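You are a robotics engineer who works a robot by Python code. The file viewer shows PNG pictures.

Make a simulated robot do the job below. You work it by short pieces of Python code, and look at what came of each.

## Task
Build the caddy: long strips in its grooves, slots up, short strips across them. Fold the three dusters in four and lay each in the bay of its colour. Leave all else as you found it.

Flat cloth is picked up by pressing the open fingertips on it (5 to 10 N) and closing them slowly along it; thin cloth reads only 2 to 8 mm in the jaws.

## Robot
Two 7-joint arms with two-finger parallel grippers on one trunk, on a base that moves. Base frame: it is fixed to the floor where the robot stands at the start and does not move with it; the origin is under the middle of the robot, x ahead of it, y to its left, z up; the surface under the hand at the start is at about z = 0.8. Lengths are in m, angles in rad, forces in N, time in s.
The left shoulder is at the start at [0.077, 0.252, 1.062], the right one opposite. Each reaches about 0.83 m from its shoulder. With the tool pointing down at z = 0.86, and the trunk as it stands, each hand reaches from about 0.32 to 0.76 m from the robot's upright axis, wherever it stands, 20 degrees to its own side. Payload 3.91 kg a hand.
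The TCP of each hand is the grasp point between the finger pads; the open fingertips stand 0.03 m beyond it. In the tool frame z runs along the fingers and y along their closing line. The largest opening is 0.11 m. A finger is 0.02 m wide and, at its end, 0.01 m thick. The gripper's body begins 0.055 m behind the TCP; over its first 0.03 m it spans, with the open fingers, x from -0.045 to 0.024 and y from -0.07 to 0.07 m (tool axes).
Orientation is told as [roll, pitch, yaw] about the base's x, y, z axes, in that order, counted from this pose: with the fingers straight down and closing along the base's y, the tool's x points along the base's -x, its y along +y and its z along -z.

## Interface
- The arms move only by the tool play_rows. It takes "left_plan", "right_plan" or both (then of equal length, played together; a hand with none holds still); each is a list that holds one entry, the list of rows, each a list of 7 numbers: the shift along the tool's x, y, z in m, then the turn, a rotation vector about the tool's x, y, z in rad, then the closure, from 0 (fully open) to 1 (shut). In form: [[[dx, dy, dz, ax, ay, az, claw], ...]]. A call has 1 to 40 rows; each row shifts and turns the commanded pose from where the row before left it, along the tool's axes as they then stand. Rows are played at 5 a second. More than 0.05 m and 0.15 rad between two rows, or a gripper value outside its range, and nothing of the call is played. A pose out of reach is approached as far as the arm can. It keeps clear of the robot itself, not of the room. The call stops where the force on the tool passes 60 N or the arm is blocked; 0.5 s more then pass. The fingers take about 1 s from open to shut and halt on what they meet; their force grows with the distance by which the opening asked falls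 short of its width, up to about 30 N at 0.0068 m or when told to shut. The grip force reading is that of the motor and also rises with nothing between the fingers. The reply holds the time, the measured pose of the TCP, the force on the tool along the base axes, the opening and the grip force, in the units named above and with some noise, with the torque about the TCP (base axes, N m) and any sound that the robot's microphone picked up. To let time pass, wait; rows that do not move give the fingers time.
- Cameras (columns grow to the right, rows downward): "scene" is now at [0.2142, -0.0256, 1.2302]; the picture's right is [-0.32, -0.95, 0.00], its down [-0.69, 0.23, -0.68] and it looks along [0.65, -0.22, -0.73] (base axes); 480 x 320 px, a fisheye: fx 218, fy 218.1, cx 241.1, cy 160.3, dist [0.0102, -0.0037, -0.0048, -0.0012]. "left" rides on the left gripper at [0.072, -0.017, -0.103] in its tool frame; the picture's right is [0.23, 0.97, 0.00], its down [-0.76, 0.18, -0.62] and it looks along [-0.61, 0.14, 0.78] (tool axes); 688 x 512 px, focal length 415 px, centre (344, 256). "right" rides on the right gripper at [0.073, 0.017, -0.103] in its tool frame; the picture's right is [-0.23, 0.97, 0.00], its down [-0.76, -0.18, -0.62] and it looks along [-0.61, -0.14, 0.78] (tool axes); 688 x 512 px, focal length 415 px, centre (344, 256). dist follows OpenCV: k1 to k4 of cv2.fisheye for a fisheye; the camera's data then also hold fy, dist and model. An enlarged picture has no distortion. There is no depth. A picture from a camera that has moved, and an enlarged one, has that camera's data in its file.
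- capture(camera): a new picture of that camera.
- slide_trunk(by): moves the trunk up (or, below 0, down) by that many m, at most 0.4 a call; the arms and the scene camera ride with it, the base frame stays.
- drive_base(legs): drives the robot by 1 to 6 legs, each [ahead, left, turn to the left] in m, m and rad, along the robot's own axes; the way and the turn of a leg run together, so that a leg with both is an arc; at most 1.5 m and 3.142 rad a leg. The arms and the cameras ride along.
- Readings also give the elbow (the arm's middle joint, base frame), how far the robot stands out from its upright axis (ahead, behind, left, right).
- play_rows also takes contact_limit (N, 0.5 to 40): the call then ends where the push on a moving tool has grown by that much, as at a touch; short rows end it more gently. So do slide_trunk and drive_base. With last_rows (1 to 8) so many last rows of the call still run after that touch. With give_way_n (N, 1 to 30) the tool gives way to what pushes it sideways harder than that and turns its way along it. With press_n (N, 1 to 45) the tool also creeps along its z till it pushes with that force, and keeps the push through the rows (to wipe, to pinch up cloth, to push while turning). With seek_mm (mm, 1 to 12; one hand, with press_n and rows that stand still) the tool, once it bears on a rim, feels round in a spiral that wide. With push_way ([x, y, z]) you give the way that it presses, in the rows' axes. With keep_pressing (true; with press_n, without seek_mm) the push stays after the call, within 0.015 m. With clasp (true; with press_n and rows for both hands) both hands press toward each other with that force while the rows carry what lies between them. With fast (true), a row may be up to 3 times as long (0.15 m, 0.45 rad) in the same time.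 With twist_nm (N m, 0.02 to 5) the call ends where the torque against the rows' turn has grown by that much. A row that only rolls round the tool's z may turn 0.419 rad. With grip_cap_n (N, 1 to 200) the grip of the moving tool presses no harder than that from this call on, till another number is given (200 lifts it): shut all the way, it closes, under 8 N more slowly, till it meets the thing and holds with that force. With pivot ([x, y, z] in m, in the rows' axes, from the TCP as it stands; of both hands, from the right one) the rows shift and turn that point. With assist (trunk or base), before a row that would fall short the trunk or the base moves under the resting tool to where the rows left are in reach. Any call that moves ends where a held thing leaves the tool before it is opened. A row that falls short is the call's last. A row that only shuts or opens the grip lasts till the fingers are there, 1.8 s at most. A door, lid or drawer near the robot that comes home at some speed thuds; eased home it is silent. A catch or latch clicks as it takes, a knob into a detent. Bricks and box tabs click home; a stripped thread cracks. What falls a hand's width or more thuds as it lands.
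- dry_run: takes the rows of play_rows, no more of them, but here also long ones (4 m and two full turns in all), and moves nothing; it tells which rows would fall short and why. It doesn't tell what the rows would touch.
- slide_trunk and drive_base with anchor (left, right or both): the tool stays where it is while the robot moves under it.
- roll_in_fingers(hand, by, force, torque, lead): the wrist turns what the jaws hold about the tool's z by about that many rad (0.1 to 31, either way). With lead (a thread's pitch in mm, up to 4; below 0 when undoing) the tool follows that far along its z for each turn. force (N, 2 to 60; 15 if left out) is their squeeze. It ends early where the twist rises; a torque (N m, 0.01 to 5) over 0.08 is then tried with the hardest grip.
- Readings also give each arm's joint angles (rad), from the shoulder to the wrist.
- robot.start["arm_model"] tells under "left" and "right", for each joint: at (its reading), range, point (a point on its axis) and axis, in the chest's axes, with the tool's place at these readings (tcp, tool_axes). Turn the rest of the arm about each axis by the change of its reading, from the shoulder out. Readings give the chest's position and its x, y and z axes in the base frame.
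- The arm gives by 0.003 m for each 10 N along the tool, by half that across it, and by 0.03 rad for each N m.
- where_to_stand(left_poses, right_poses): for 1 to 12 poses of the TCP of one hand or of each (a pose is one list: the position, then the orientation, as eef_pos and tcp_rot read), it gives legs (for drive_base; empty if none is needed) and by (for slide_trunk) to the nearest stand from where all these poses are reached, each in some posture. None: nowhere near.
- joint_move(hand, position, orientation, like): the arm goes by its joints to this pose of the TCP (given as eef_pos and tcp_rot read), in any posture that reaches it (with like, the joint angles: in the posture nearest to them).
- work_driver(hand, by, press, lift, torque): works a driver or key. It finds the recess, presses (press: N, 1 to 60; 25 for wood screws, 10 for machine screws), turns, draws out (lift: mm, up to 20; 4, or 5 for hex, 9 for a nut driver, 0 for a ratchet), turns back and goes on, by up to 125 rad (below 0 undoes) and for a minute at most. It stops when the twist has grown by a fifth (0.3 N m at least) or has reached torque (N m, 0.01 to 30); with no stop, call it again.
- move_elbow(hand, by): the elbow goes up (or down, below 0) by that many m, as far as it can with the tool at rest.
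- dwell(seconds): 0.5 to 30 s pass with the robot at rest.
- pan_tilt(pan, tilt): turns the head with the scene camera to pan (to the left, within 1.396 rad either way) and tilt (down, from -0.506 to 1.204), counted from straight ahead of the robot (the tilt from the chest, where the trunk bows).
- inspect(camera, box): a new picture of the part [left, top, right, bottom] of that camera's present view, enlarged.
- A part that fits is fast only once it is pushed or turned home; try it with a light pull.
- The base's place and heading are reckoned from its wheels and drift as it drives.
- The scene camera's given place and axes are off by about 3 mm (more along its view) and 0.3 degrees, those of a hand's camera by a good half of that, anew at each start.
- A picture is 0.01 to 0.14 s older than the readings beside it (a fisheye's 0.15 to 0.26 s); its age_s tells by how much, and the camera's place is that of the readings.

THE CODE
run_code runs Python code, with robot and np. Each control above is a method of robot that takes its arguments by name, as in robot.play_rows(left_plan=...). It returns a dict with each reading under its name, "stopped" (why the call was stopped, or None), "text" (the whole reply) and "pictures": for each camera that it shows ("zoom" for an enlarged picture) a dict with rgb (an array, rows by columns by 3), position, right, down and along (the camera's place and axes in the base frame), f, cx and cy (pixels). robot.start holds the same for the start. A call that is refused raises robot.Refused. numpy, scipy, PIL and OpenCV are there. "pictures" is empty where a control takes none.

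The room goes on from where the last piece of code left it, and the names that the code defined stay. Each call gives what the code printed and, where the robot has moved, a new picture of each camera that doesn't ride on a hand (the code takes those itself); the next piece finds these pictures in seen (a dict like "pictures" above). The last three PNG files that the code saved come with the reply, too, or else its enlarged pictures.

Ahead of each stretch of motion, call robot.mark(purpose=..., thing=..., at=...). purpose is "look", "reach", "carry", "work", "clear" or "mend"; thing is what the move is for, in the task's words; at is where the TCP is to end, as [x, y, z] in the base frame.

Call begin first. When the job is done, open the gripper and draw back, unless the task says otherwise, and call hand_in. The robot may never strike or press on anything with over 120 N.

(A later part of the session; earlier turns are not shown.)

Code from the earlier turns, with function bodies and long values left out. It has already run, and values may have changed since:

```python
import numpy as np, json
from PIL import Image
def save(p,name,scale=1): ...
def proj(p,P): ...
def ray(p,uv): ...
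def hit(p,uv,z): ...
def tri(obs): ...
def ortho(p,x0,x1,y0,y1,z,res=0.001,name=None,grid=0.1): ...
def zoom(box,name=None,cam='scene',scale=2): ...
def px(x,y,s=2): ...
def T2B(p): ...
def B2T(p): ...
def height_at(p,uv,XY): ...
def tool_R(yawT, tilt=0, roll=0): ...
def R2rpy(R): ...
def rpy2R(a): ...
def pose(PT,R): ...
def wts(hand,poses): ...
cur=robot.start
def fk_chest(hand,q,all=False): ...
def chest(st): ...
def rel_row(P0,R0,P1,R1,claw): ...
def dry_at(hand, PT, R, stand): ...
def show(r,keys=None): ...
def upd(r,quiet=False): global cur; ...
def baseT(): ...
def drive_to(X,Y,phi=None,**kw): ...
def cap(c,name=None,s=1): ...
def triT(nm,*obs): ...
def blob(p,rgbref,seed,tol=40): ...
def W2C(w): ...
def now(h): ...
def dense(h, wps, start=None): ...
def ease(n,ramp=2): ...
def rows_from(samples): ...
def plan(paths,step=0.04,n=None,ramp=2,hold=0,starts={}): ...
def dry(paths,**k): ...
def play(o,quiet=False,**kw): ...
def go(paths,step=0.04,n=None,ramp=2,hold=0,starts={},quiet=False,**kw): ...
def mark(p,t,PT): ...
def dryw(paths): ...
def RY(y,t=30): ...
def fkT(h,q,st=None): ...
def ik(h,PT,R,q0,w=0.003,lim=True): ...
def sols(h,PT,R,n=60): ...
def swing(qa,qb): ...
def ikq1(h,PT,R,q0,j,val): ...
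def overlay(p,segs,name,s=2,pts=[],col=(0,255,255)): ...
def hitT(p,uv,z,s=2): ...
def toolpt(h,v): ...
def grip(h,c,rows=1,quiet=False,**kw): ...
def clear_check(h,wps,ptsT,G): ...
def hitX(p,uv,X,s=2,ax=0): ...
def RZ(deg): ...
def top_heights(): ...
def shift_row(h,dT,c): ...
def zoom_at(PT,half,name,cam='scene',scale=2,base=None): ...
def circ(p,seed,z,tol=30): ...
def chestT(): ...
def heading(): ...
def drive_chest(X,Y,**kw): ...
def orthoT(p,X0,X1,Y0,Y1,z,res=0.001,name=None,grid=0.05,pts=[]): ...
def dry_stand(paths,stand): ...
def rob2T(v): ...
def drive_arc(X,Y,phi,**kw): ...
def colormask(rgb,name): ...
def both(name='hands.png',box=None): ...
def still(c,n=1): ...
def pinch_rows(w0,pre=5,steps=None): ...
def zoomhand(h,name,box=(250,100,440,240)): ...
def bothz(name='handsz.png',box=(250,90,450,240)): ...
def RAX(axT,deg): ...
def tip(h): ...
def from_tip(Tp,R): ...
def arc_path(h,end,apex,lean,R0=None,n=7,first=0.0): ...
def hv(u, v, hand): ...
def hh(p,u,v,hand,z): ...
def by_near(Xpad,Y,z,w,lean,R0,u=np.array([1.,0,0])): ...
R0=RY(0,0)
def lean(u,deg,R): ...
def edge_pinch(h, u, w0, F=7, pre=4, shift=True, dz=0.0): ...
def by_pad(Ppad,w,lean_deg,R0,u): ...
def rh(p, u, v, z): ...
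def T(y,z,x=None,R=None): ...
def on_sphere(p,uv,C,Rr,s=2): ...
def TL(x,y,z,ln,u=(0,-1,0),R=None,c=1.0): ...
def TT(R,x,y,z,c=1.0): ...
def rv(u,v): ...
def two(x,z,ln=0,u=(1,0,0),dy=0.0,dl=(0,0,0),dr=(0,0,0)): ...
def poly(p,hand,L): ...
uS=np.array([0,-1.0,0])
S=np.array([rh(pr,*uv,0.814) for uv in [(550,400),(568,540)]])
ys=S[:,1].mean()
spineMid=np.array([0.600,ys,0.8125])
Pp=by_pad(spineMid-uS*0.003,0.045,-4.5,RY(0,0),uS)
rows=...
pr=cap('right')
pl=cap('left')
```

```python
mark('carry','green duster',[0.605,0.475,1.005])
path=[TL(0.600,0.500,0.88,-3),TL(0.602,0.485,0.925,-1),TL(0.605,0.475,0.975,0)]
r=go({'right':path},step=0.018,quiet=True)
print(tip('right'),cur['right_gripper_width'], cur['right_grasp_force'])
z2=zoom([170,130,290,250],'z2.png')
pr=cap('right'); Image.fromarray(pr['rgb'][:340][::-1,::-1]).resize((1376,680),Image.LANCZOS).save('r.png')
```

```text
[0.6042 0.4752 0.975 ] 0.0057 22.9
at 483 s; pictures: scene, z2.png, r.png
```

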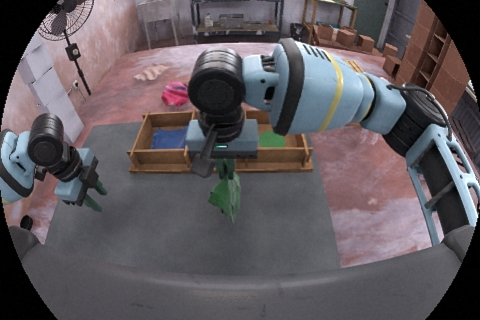

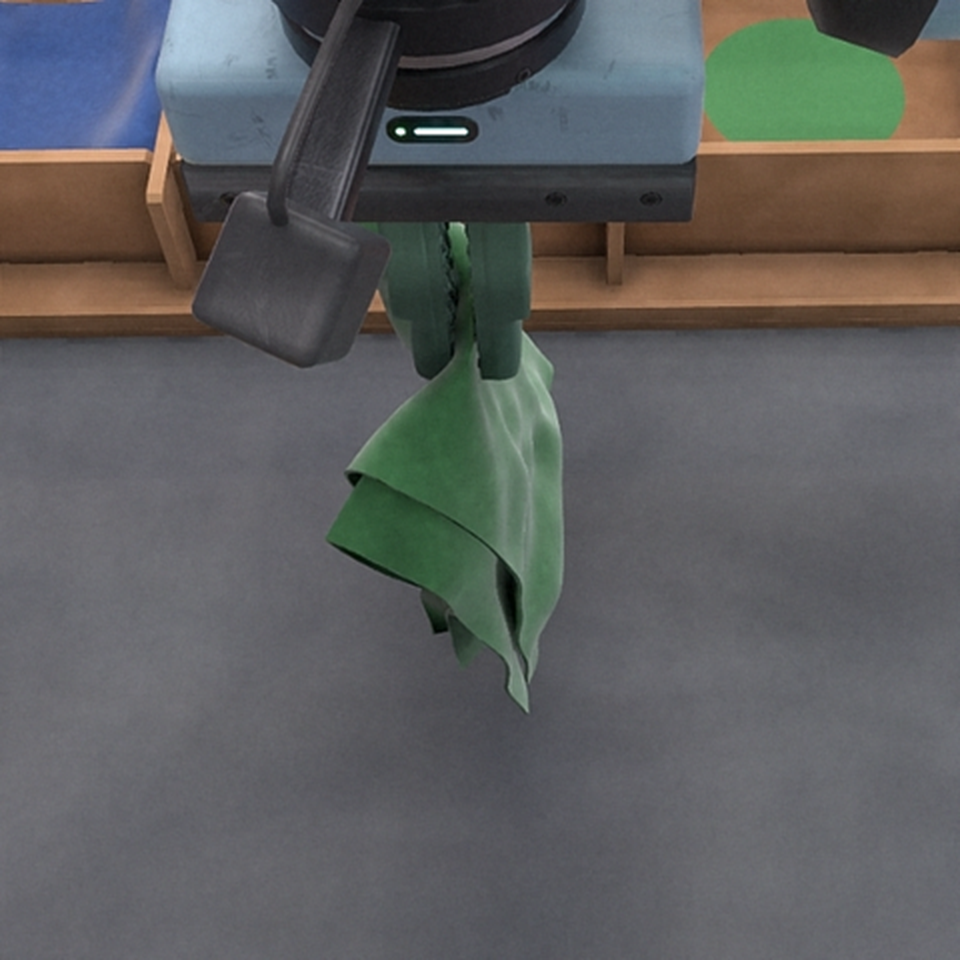

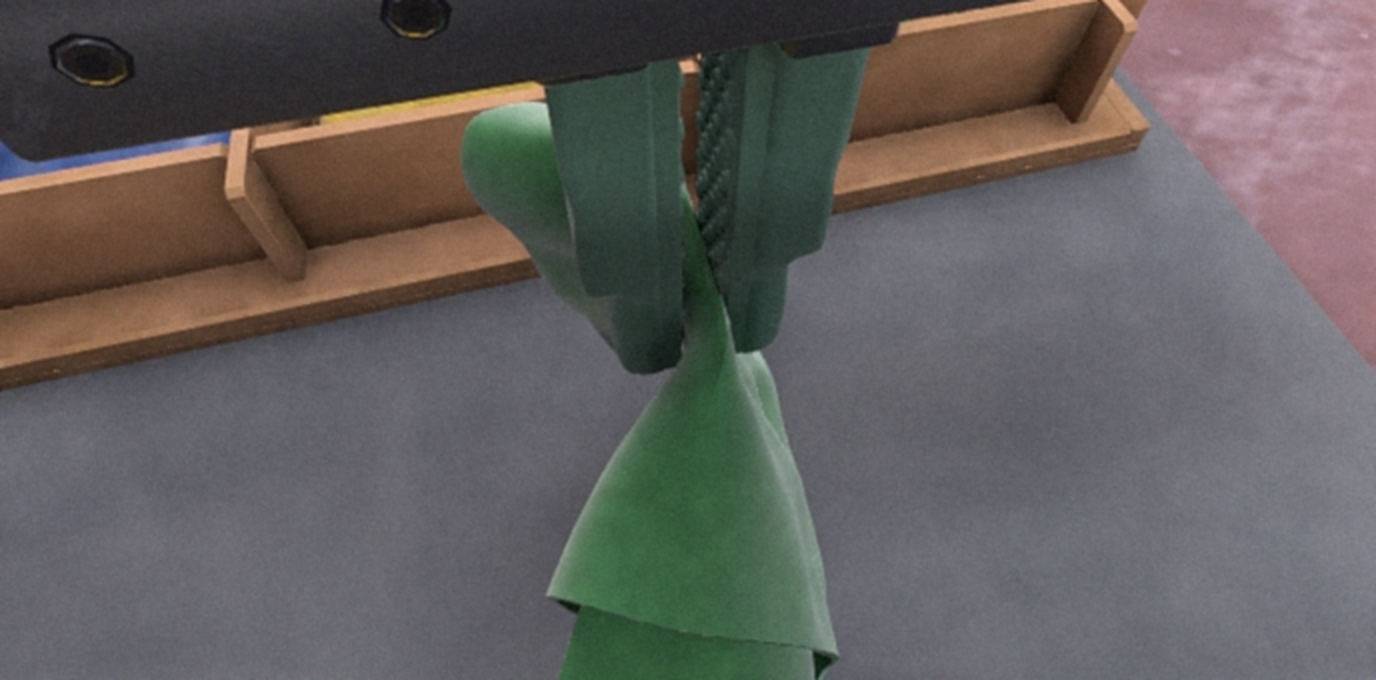

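```python
za=zoom([200,180,250,230],'za.png')
zb=zoom([235,95,325,185],'zb.png')
print(cur['right_gripper_width'], cur['right_grasp_force'])
```

```text
0.0057 22.9
at 483 s; pictures: za.png, zb.png
```

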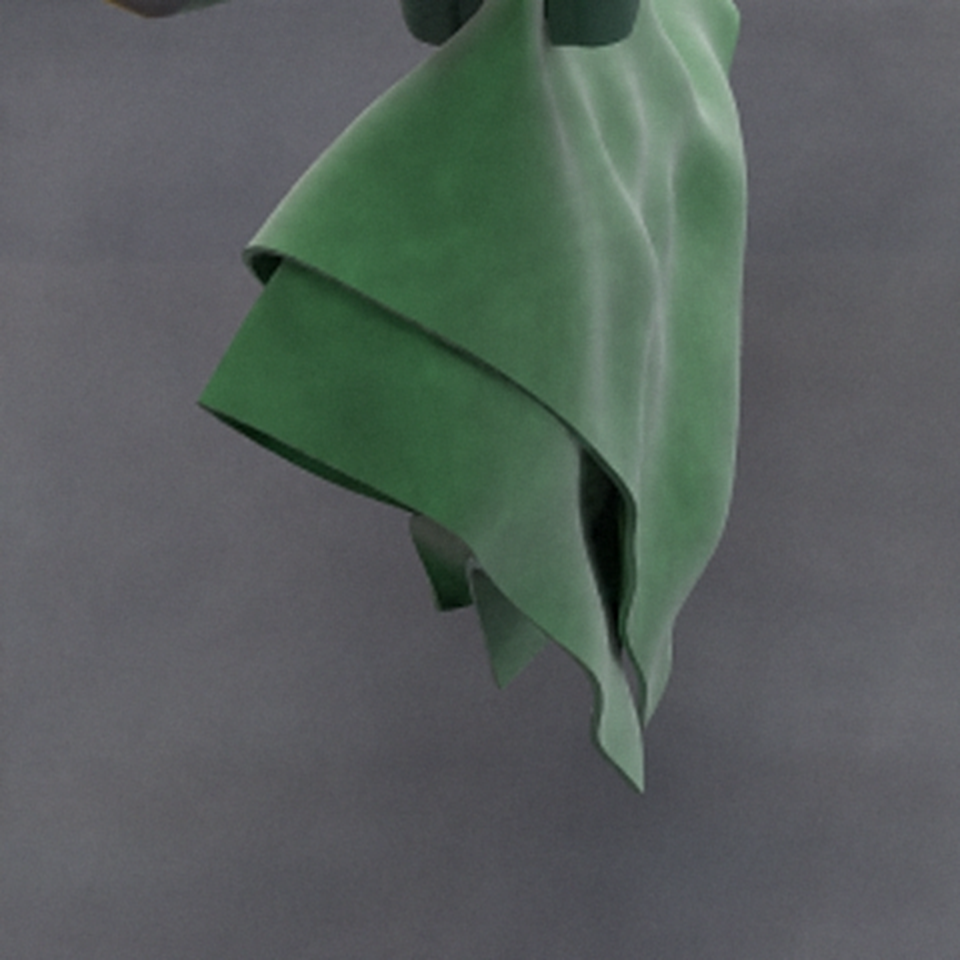

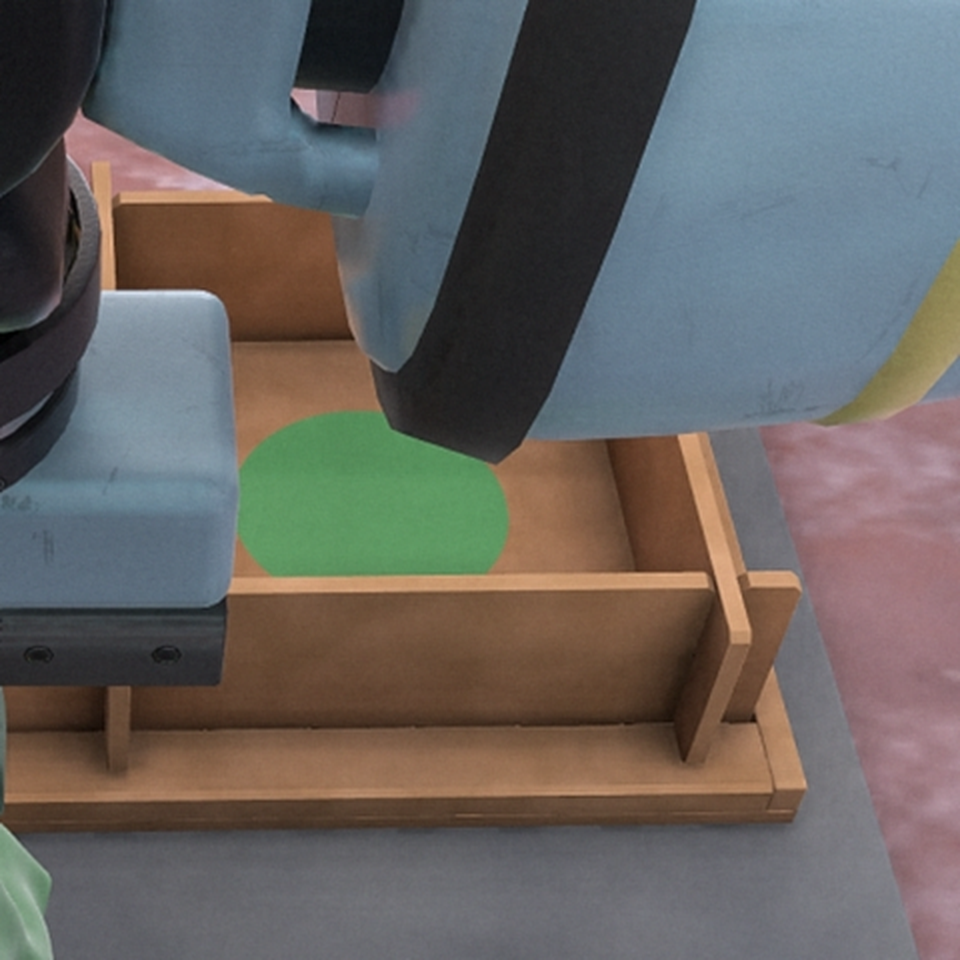

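```python
for n,uv,z in [('near wall top inner',(450,575),0.884),('right wall top inner',(680,440),0.884),('right wall top inner2',(712,570),0.884),('left wall top inner',(113,250),0.884),('far wall top inner',(190,205),0.884),('far floor',(290,340),0.824),('right floor',(620,500),0.824),('disc L',(237,505),0.824),('disc R',(508,515),0.824),('disc far',(355,411),0.824)]:
    print(n,hitT(zb,uv,z).round(4))
for n,uv in [('a',(643,793)),('b',(645,725)),('c',(500,688)),('d',(440,610))]:
    print(n,[hitT(za,uv,z).round(3) for z in (0.85,0.87,0.89)])
```

```text
near wall top inner [0.7626 0.3421 0.884 ]
right wall top inner [0.8163 0.2685 0.884 ]
right wall top inner2 [0.7648 0.2685 0.884 ]
left wall top inner [0.9014 0.4349 0.884 ]
far wall top inner [0.924  0.4095 0.884 ]
far floor [0.9259 0.3718 0.824 ]
right floor [0.8494 0.2688 0.824 ]
disc L [0.8466 0.394  0.824 ]
disc R [0.8425 0.3062 0.824 ]
disc far [0.8906 0.352  0.824 ]
a [array([0.553, 0.466, 0.85 ]), array([0.545, 0.465, 0.87 ]), array([0.537, 0.464, 0.89 ])]
b [array([0.563, 0.466, 0.85 ]), array([0.555, 0.465, 0.87 ]), array([0.546, 0.464, 0.89 ])]
c [array([0.569, 0.486, 0.85 ]), array([0.56 , 0.485, 0.87 ]), array([0.551, 0.483, 0.89 ])]
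d [array([0.58 , 0.496, 0.85 ]), array([0.571, 0.494, 0.87 ]), array([0.562, 0.492, 0.89 ])]
at 483 s; pictures: none, as the robot has not moved
```

```python
c=0.3517; Xs=0.842
path=[([0.64,0.385,1.03],R0,1.0),([0.70,0.275,1.044],R0,1.0),T(c-0.122,1.016,0.775),T(c-0.126,1.008,0.828),T(c-0.112,0.996)]
o=dry({'right':path},step=0.022)
lay=[T(c-0.10,0.985),T(c-0.065,0.955),T(c-0.03,0.917),T(c,0.868),T(c+0.02,0.845),T(c+0.040,0.835)]
mark('carry','green duster',lay[-1][0])
r=play(o)
print(tip('right'),cur['right_gripper_width'], cur['right_grasp_force'])
z2=zoom([240,95,340,195],'z2.png')
pr=cap('right'); Image.fromarray(pr['rgb'][:340][::-1,::-1]).resize((1376,680),Image.LANCZOS).save('r.png')
```

```text
rows 19
every row is in reach
t 486.8 stopped None
left T [0.5494 0.7797 0.9613] rpy [0.005, 0.002, -2.384] F [0.4, 0.3, -0.1] Tq [-0.04, 0.05, -0.01] w 0.0332 g 0.0 q [1.845, 1.318, -1.45, 2.292, 1.524, -1.576, -0.602] elb [0.349 1.015 1.15 ]
right T [0.8427 0.2389 1.0244] rpy [-0.001, 0.002, -0.816] F [0.0, -0.4, 0.0] Tq [0.03, 0.03, -0.01] w 0.0057 g 22.4 q [2.028, 0.353, -1.45, 0.878, 1.511, -1.696, 0.531] elb [0.564 0.111 1.178]
base T [0.1825 0.4487] phi 0.36 chest [0.4787, 0.1461, 1.1713] trunk [-0.425, 0.09] out [0.71, 0.28, 0.64, 0.41]
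   right joints allow a turn about the tool's z of : [2.443, -3.491]
[0.8426 0.2389 0.9944] 0.0057 22.4
at 488 s; pictures: scene, z2.png, r.png
```

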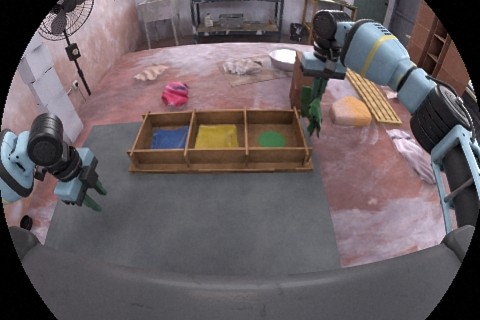

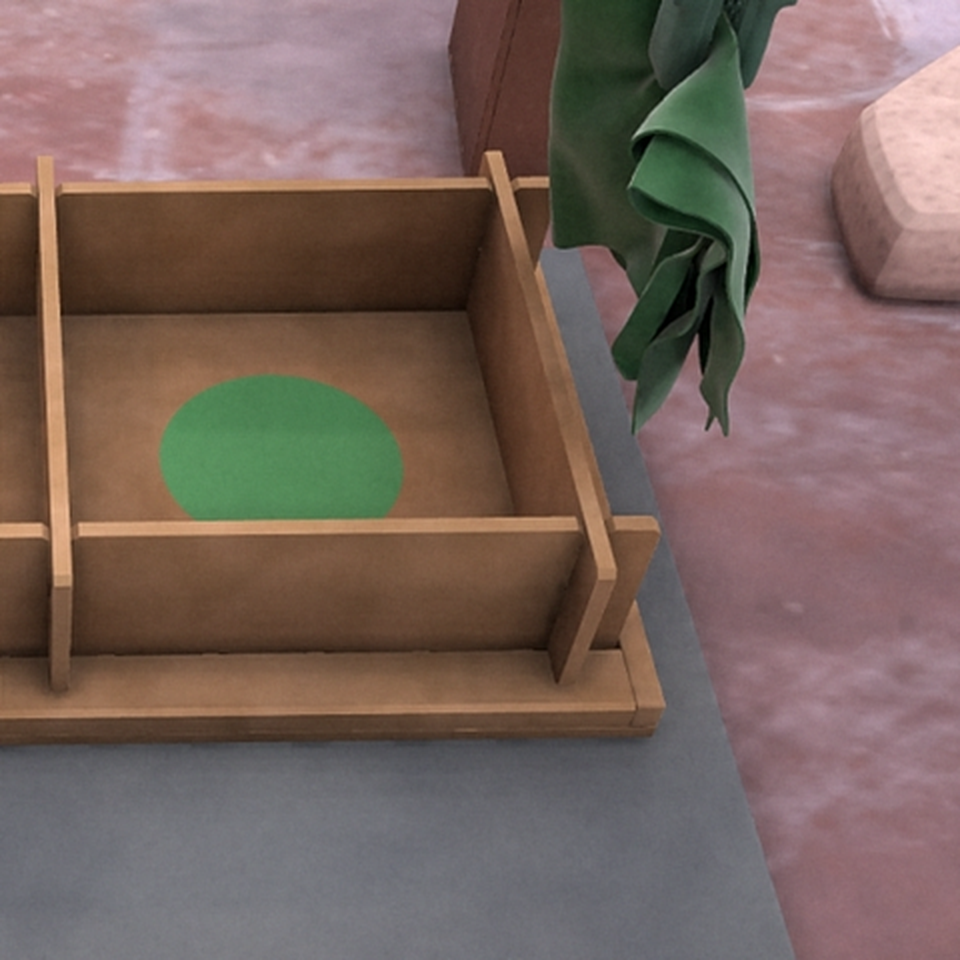

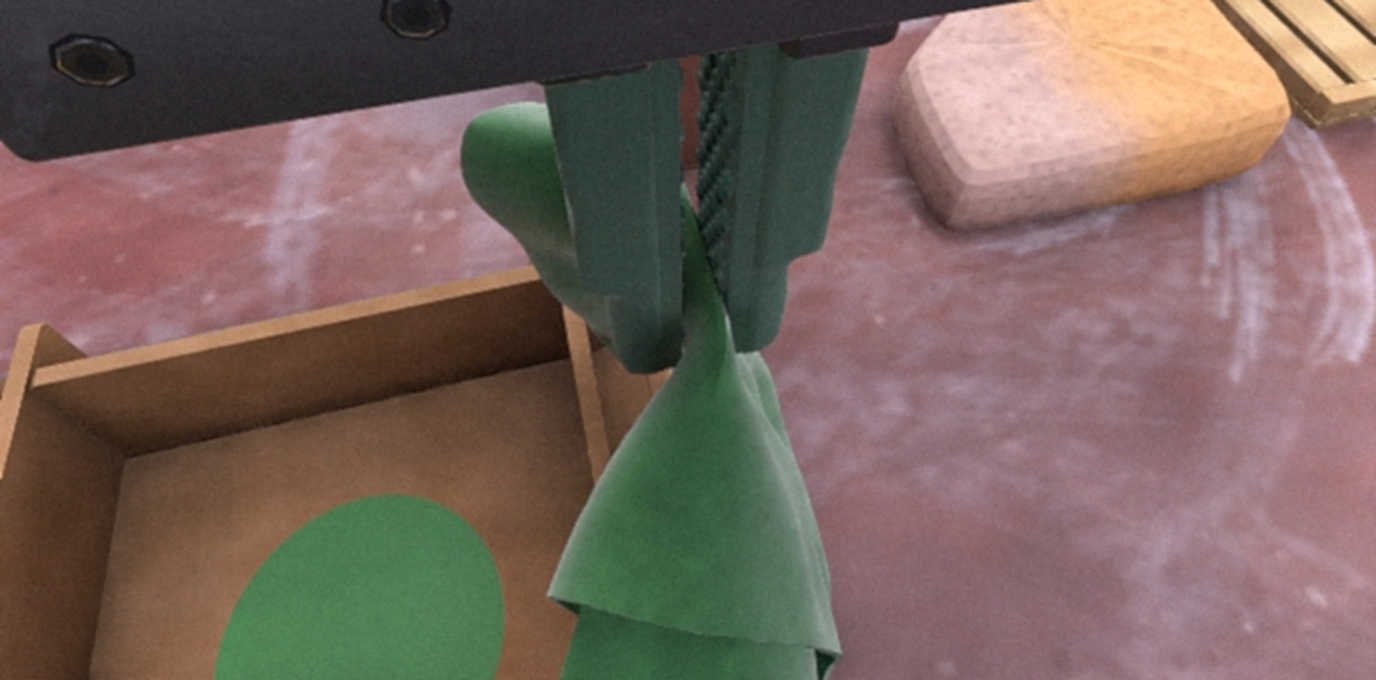

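```python
za=zoom([290,90,340,145],'za.png')
for n,uv,z in [('far-left floor',(125,458),0.824),('far-right floor',(565,360),0.824),('left floor',(92,670),0.824),('far top',(300,328),0.884),('right top',(578,380),0.884)]:
    print(n, rh(pr,*uv,z).round(4))
zc=zoom([292,112,328,142],'zc.png')
```

```text
far-left floor [0.9191 0.4332 0.824 ]
far-right floor [0.9207 0.271  0.824 ]
left floor [0.8499 0.4312 0.824 ]
far top [0.9217 0.3507 0.884 ]
right top [0.8831 0.2653 0.884 ]
at 488 s; pictures: za.png, zc.png
```

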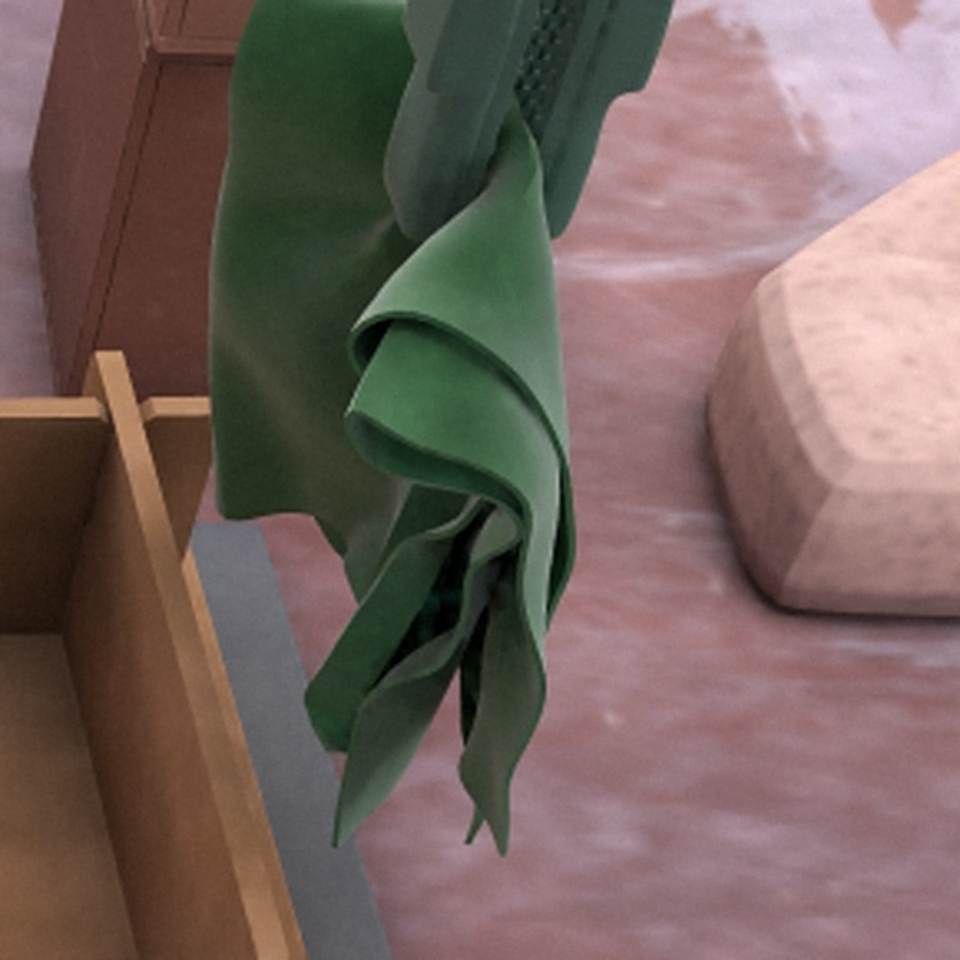

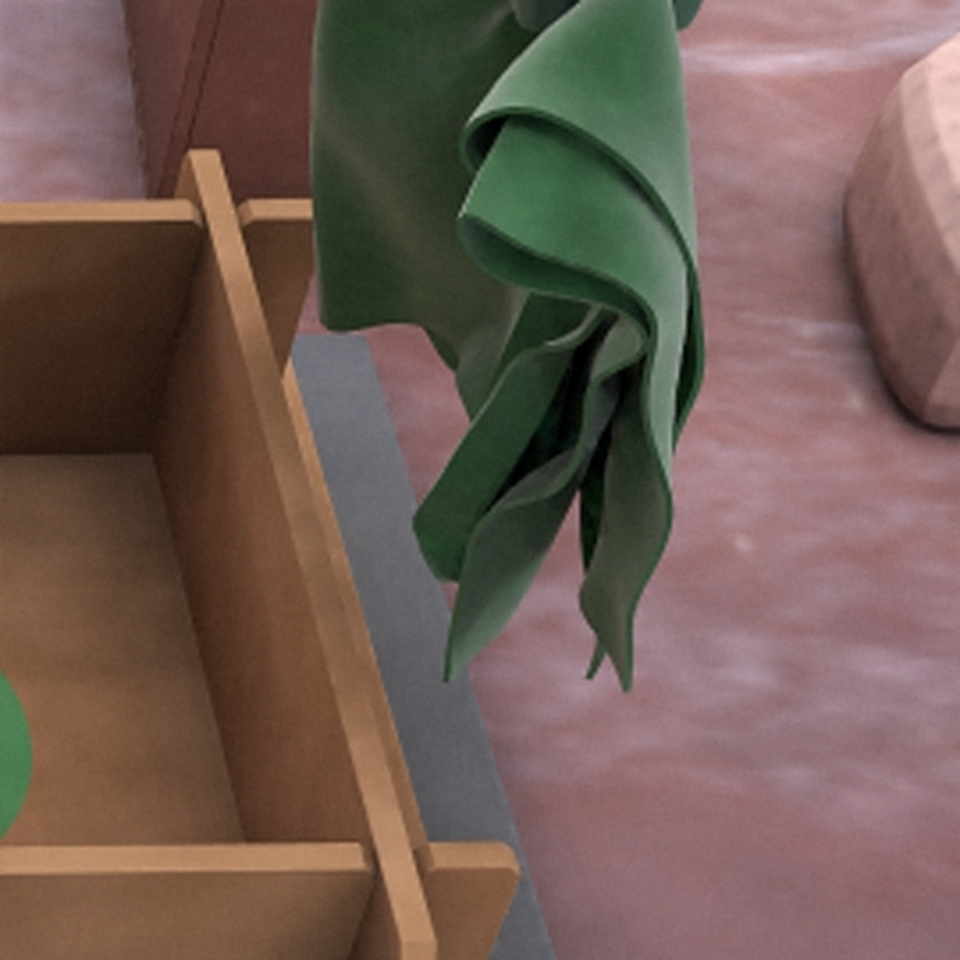

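```python
def rayX(p,uv,X):
    a=hitT(p,uv,0.8); b=hitT(p,uv,1.0); t=(X-a[0])/(b[0]-a[0]); return a+t*(b-a)
for n,uv,Xl in [('far low corner',(218,512),(0.88,0.89,0.90)),('mid hem',(345,555),(0.85,0.86,0.87)),('L1 low',(335,750),(0.80,0.81,0.82)),('L2 low',(336,845),(0.79,0.80,0.81)),('L2 up',(503,853),(0.78,0.79,0.80))]:
    print(n,[rayX(za,uv,X).round(3) for X in Xl])
```

```text
far low corner [array([0.88 , 0.26 , 0.899]), array([0.89 , 0.257, 0.891]), array([0.9  , 0.253, 0.882])]
mid hem [array([0.85 , 0.245, 0.914]), array([0.86 , 0.241, 0.905]), array([0.87 , 0.237, 0.897])]
L1 low [array([0.8  , 0.256, 0.911]), array([0.81 , 0.252, 0.901]), array([0.82 , 0.247, 0.892])]
L2 low [array([0.79 , 0.254, 0.897]), array([0.8  , 0.25 , 0.887]), array([0.81 , 0.245, 0.876])]
L2 up [array([0.78 , 0.228, 0.905]), array([0.79 , 0.223, 0.895]), array([0.8  , 0.218, 0.885])]
at 488 s; pictures: none, as the robot has not moved
```

```python
lay=[T(0.240,0.974),T(c-0.094,0.958),T(c-0.065,0.942),T(c-0.03,0.912),T(c,0.868),T(c+0.02,0.846),T(c+0.038,0.836)]
mark('carry','green duster',lay[-1][0])
r=go({'right':lay},step=0.014)
print(tip('right'),cur['right_gripper_width'], cur['right_grasp_force'])
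z2=zoom([235,95,325,185],'z2.png')
pr=cap('right'); Image.fromarray(pr['rgb'][:340][::-1,::-1]).resize((1376,680),Image.LANCZOS).save('r.png')
```

```text
t 491.9 stopped None
left T [0.5493 0.7797 0.9613] rpy [0.005, 0.002, -2.384] F [0.4, 0.4, -0.2] Tq [-0.05, 0.06, -0.01] w 0.0332 g 0.0 q [1.845, 1.318, -1.45, 2.292, 1.524, -1.576, -0.602] elb [0.349 1.015 1.15 ]
right T [0.8414 0.3914 0.8669] rpy [-0.001, 0.0, -0.815] F [-0.1, -0.1, 0.3] Tq [-0.02, 0.03, 0.0] w 0.0057 g 22.8 q [1.801, -0.124, -1.489, 0.379, 1.401, -1.435, 0.513] elb [0.562 0.269 1.104]
base T [0.1825 0.4487] phi 0.36 chest [0.4785, 0.1463, 1.1715] trunk [-0.425, 0.09] out [0.71, 0.28, 0.64, 0.31]
   right joints allow a turn about the tool's z of : [2.618, -3.491]
[0.8414 0.3914 0.8369] 0.0057 22.8
at 492 s; pictures: scene, z2.png, r.png
```

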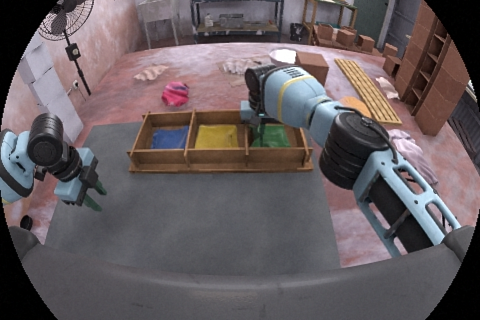

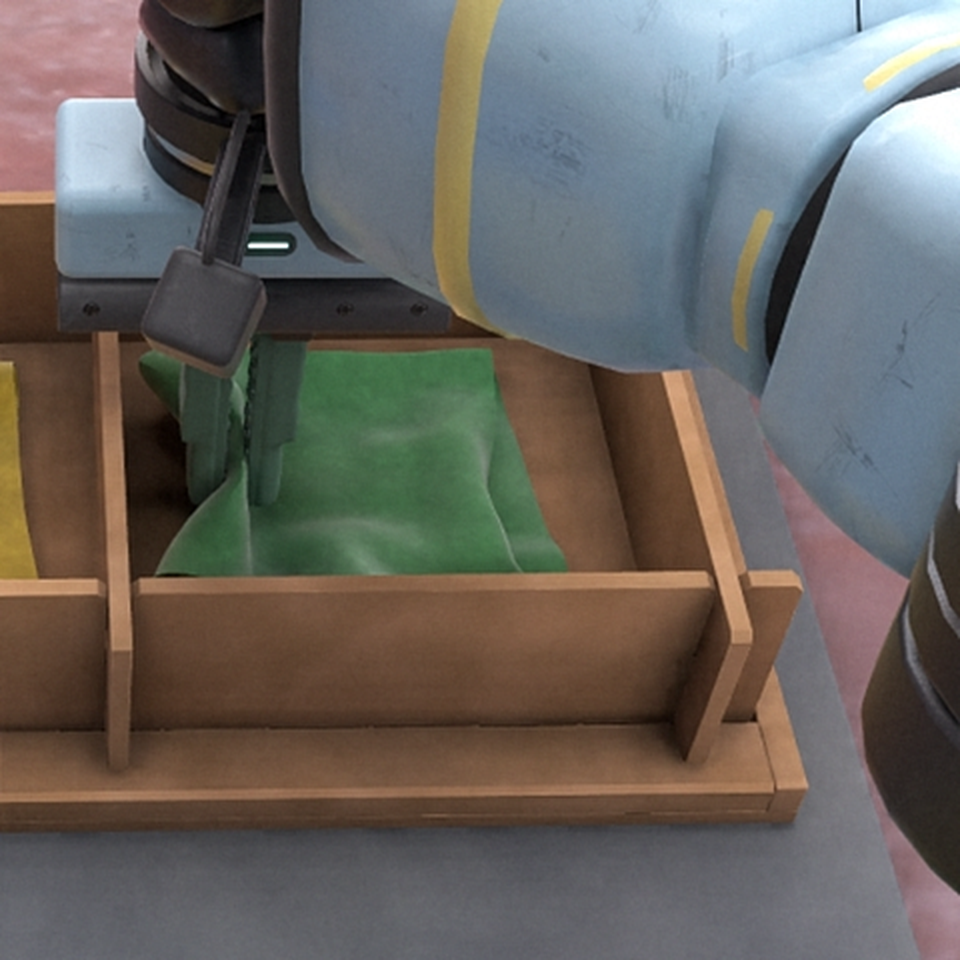

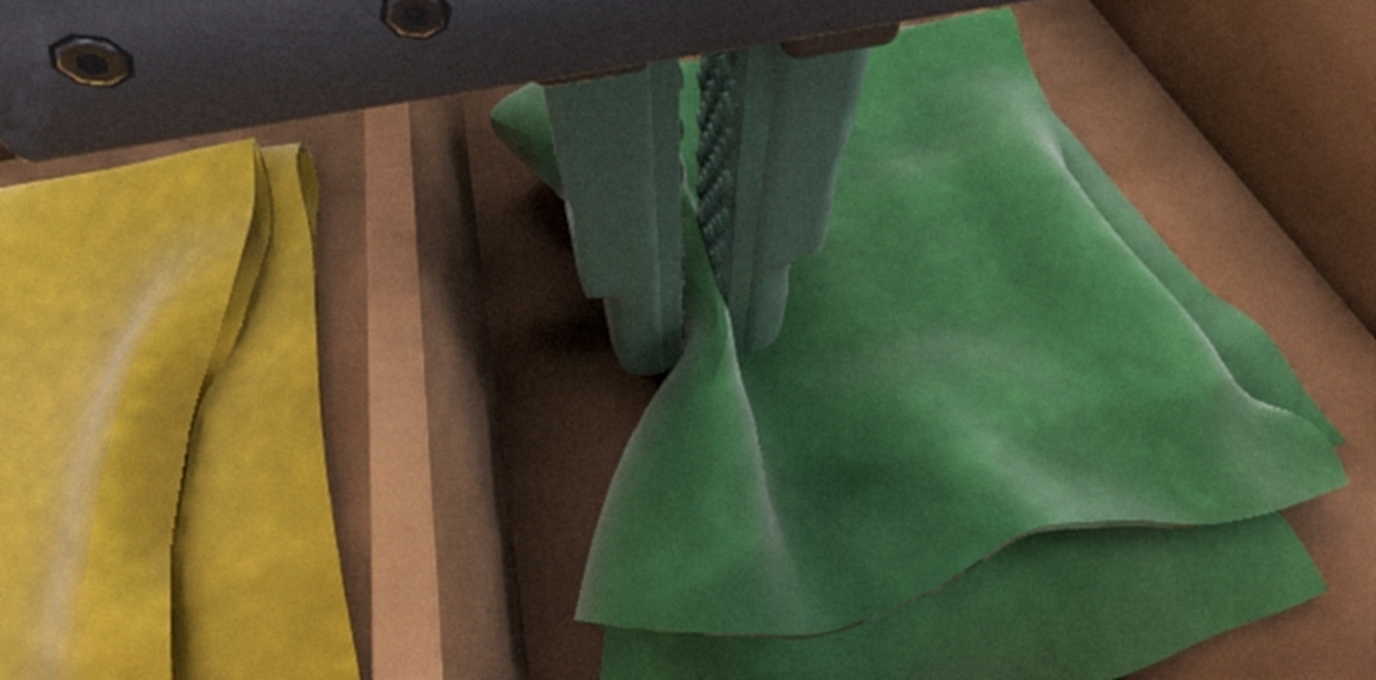

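```python
mark('clear','green duster',[0.835,0.385,0.975])
rows=[shift_row('right',[0,-0.002,-0.002],1.0),shift_row('right',[0,0,0],W2C(0.014)),shift_row('right',[0,0.001,0],W2C(0.022)),shift_row('right',[0,0.001,0.004],W2C(0.024)),shift_row('right',[0,0.001,0.010],W2C(0.024)),shift_row('right',[0,0,0.016],W2C(0.024)),shift_row('right',[0,0,0.022],W2C(0.026)),shift_row('right',[-0.002,-0.003,0.026],W2C(0.03)),shift_row('right',[-0.004,-0.005,0.022],W2C(0.036)),shift_row('right',[-0.003,-0.004,0.010],W2C(0.04))]
r=play({'right':rows},True)
print(tip('right'),cur['right_gripper_width'], cur['right_grasp_force'])
z2=zoom([235,95,325,185],'z2.png')
pr=cap('right'); Image.fromarray(pr['rgb'][:340][::-1,::-1]).resize((1376,680),Image.LANCZOS).save('r.png')
```

```text
[0.8328 0.3795 0.9448] 0.0398 0.0
at 495 s; pictures: scene, z2.png, r.png
```

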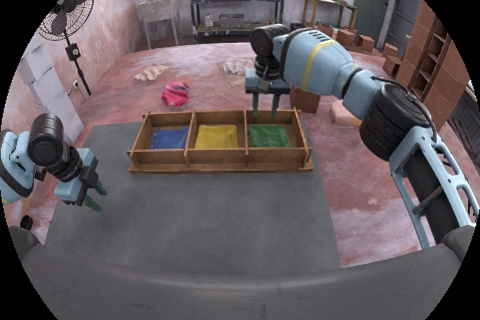

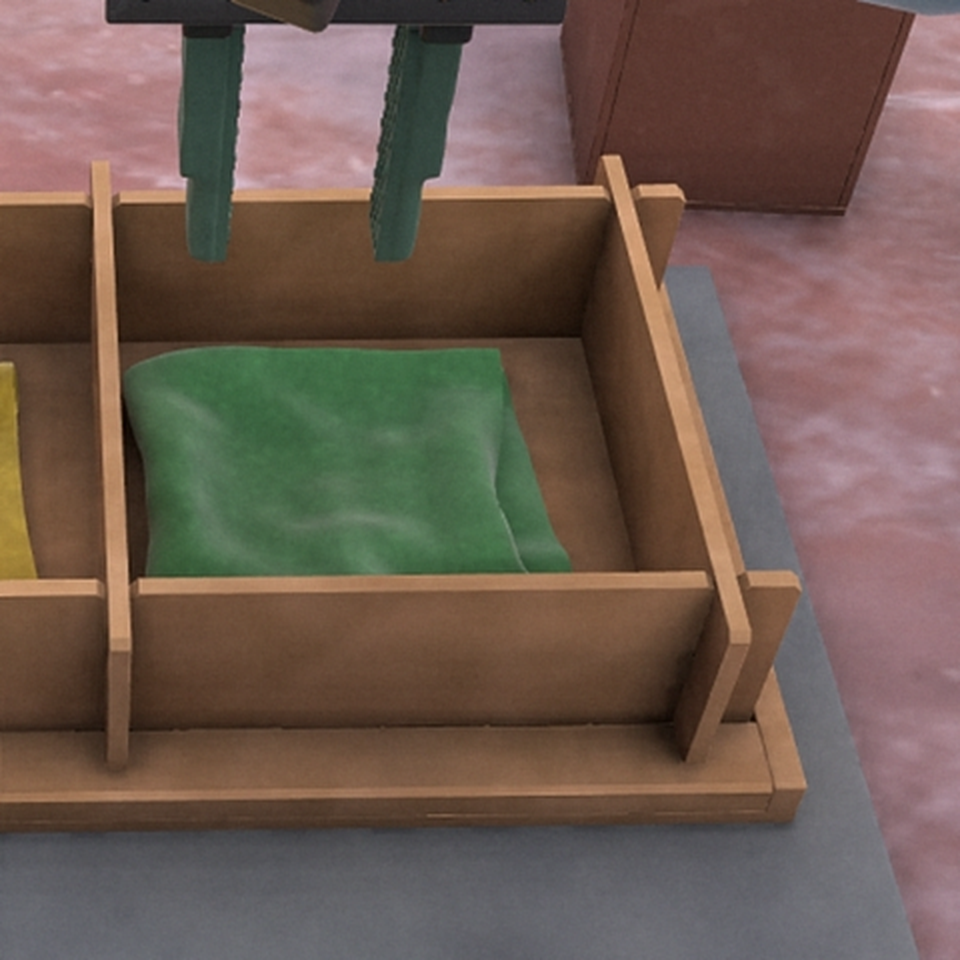

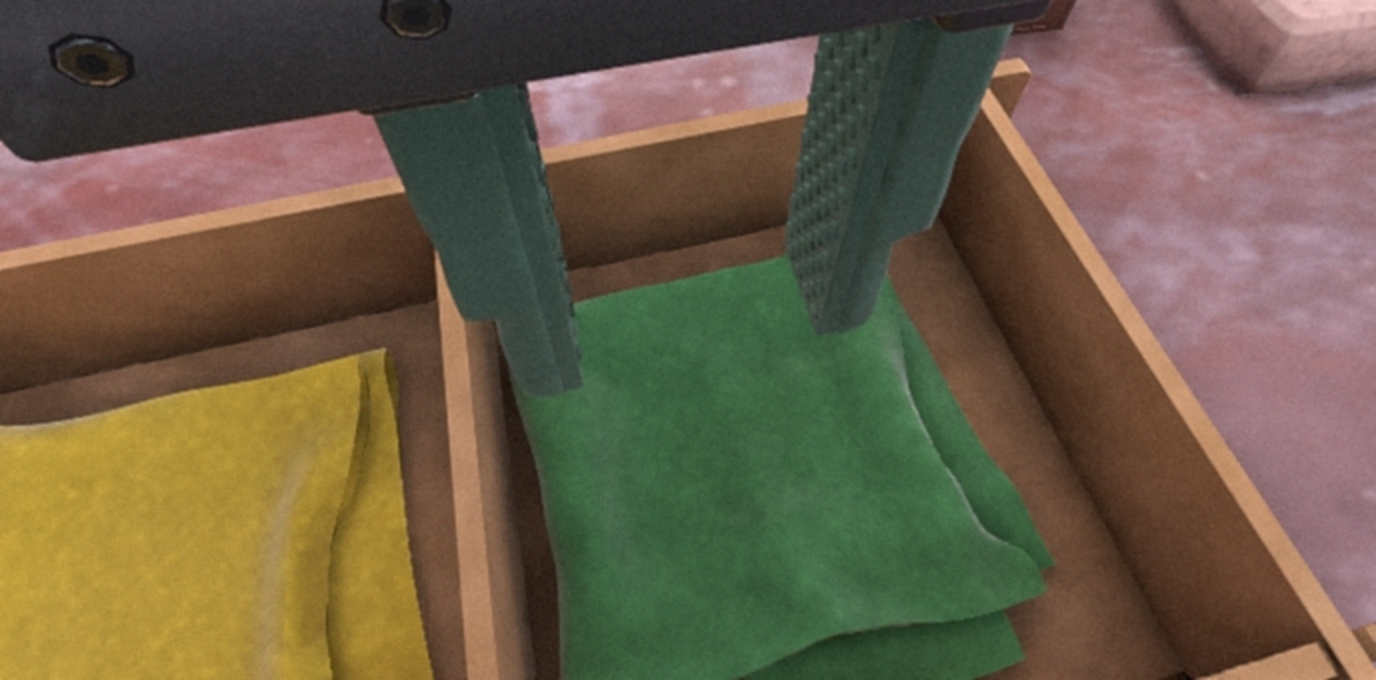

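```python
za=zoom([243,115,298,160],'za.png')
zb=zoom([125,100,320,185],'zb.png')
for n,uv,z in [('L1up',(1045,592),0.832),('L2up',(1023,660),0.828),('L2low',(1052,565),0.827),('spine mid',(545,500),0.83),('spine near',(562,670),0.83),('far',(680,280),0.83),('wall floor',(528,640),0.824)]:
    print(n, rh(pr,*uv,z).round(4))
for n,uv in [('far-left',(127,370)),('far-right',(499,350))]:
    print(n,hitT(z2,uv,0.83).round(4))
print(zb['rgb'].shape)
```

```text
L1up [0.7857 0.293  0.832 ]
L2up [0.7727 0.3049 0.828 ]
L2low [0.792  0.2856 0.827 ]
spine mid [0.8413 0.4213 0.83  ]
spine near [0.7979 0.4223 0.83  ]
far [0.9042 0.3666 0.83  ]
wall floor [0.8079 0.4309 0.824 ]
far-left [0.9038 0.4292 0.83  ]
far-right [0.9144 0.3015 0.83  ]
(480, 480, 3)
at 495 s; pictures: za.png, zb.png
```

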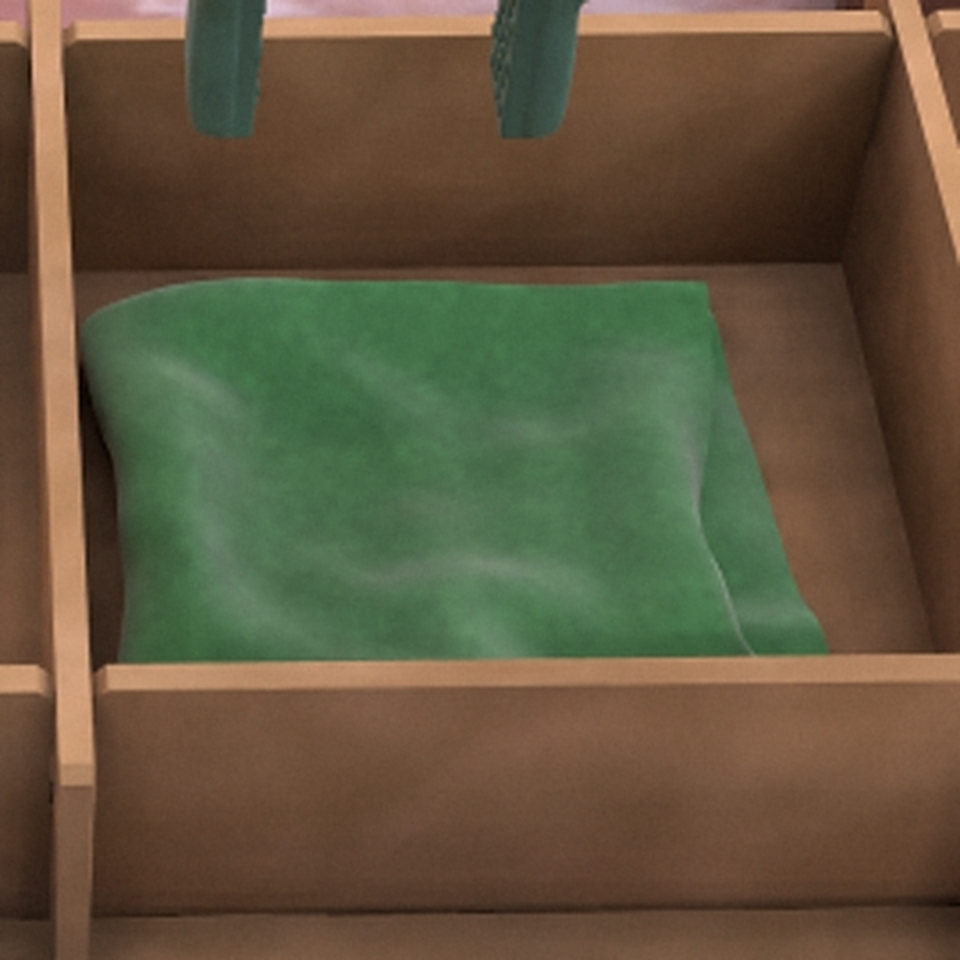

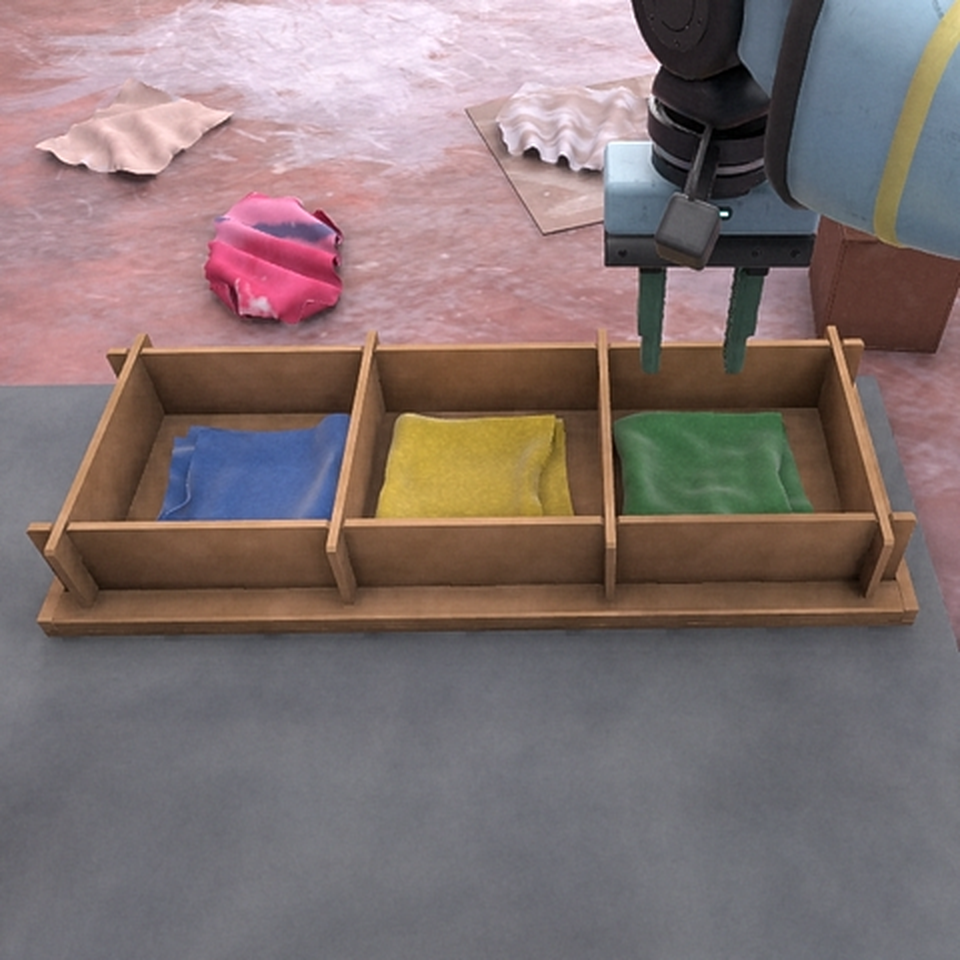

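```python
mark('clear','caddy',[0.58,0.22,1.0])
Pl,Rl=now('left')
r=go({'right':[([0.80,0.368,1.0],R0,0.3),([0.765,0.35,1.015],R0,0.0)],'left':[(Pl+np.array([-0.01,0.0,0.01]),Rl,0.3),(Pl+np.array([-0.02,0.0,0.02]),Rl,0.0)]},step=0.018,quiet=True)
pr=cap('right'); Image.fromarray(pr['rgb'][:340][::-1,::-1]).resize((1376,680),Image.LANCZOS).save('r.png')
print(tip('right'),cur['right_gripper_width'],cur['left_gripper_width'])
```

```text
[0.765  0.3496 0.9852] 0.11 0.11
at 497 s; pictures: scene, r.png
```

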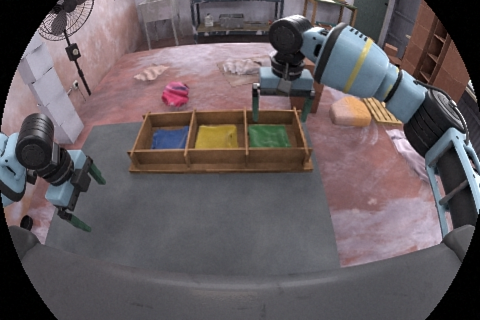

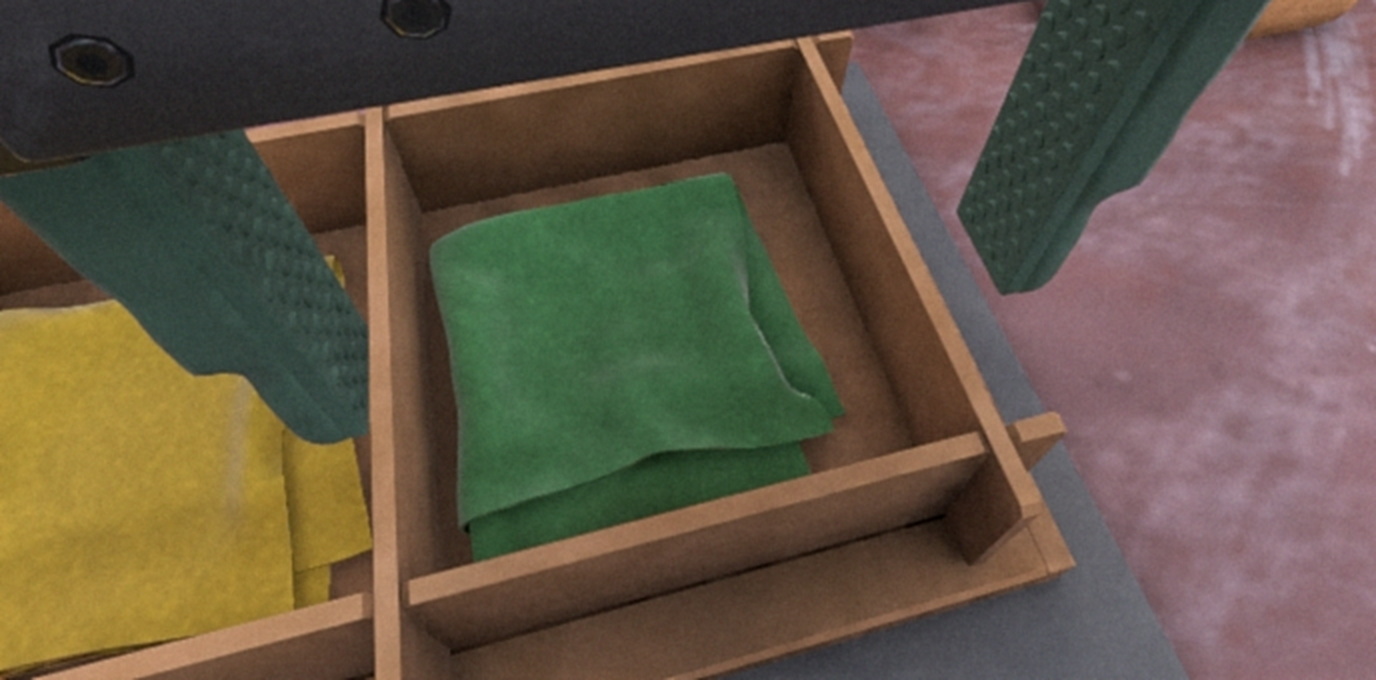

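```python
mark('clear','caddy',[0.58,0.22,1.02])
r=go({'right':[([0.67,0.29,1.025],R0,0.0),([0.58,0.22,1.02],R0,0.0)]},step=0.035)
zb=zoom([125,95,320,185],'zb.png')
zl=zoom([128,105,208,175],'zl.png')
zr=zoom([235,100,320,180],'zr.png')
```

```text
t 498.7 stopped None
left T [0.5292 0.7794 0.981 ] rpy [0.007, 0.007, -2.384] F [0.5, 0.3, -0.2] Tq [-0.04, 0.07, -0.01] w 0.11 g 0.0 q [1.873, 1.36, -1.415, 2.365, 1.573, -1.618, -0.571] elb [0.337 1.02  1.157]
right T [0.5803 0.2195 1.0197] rpy [0.002, -0.002, -0.815] F [0.1, -0.2, 0.1] Tq [0.02, 0.03, 0.0] w 0.11 g 0.0 q [1.963, 0.967, -1.382, 2.208, 1.656, -1.71, 1.251] elb [ 0.456 -0.06   1.163]
base T [0.1825 0.4487] phi 0.36 chest [0.4784, 0.1462, 1.172] trunk [-0.425, 0.09] out [0.44, 0.28, 0.64, 0.58]
   right joints allow a turn about the tool's z of : [1.745, -4.189]
at 499 s; pictures: scene, zb.png, zl.png, zr.png
```

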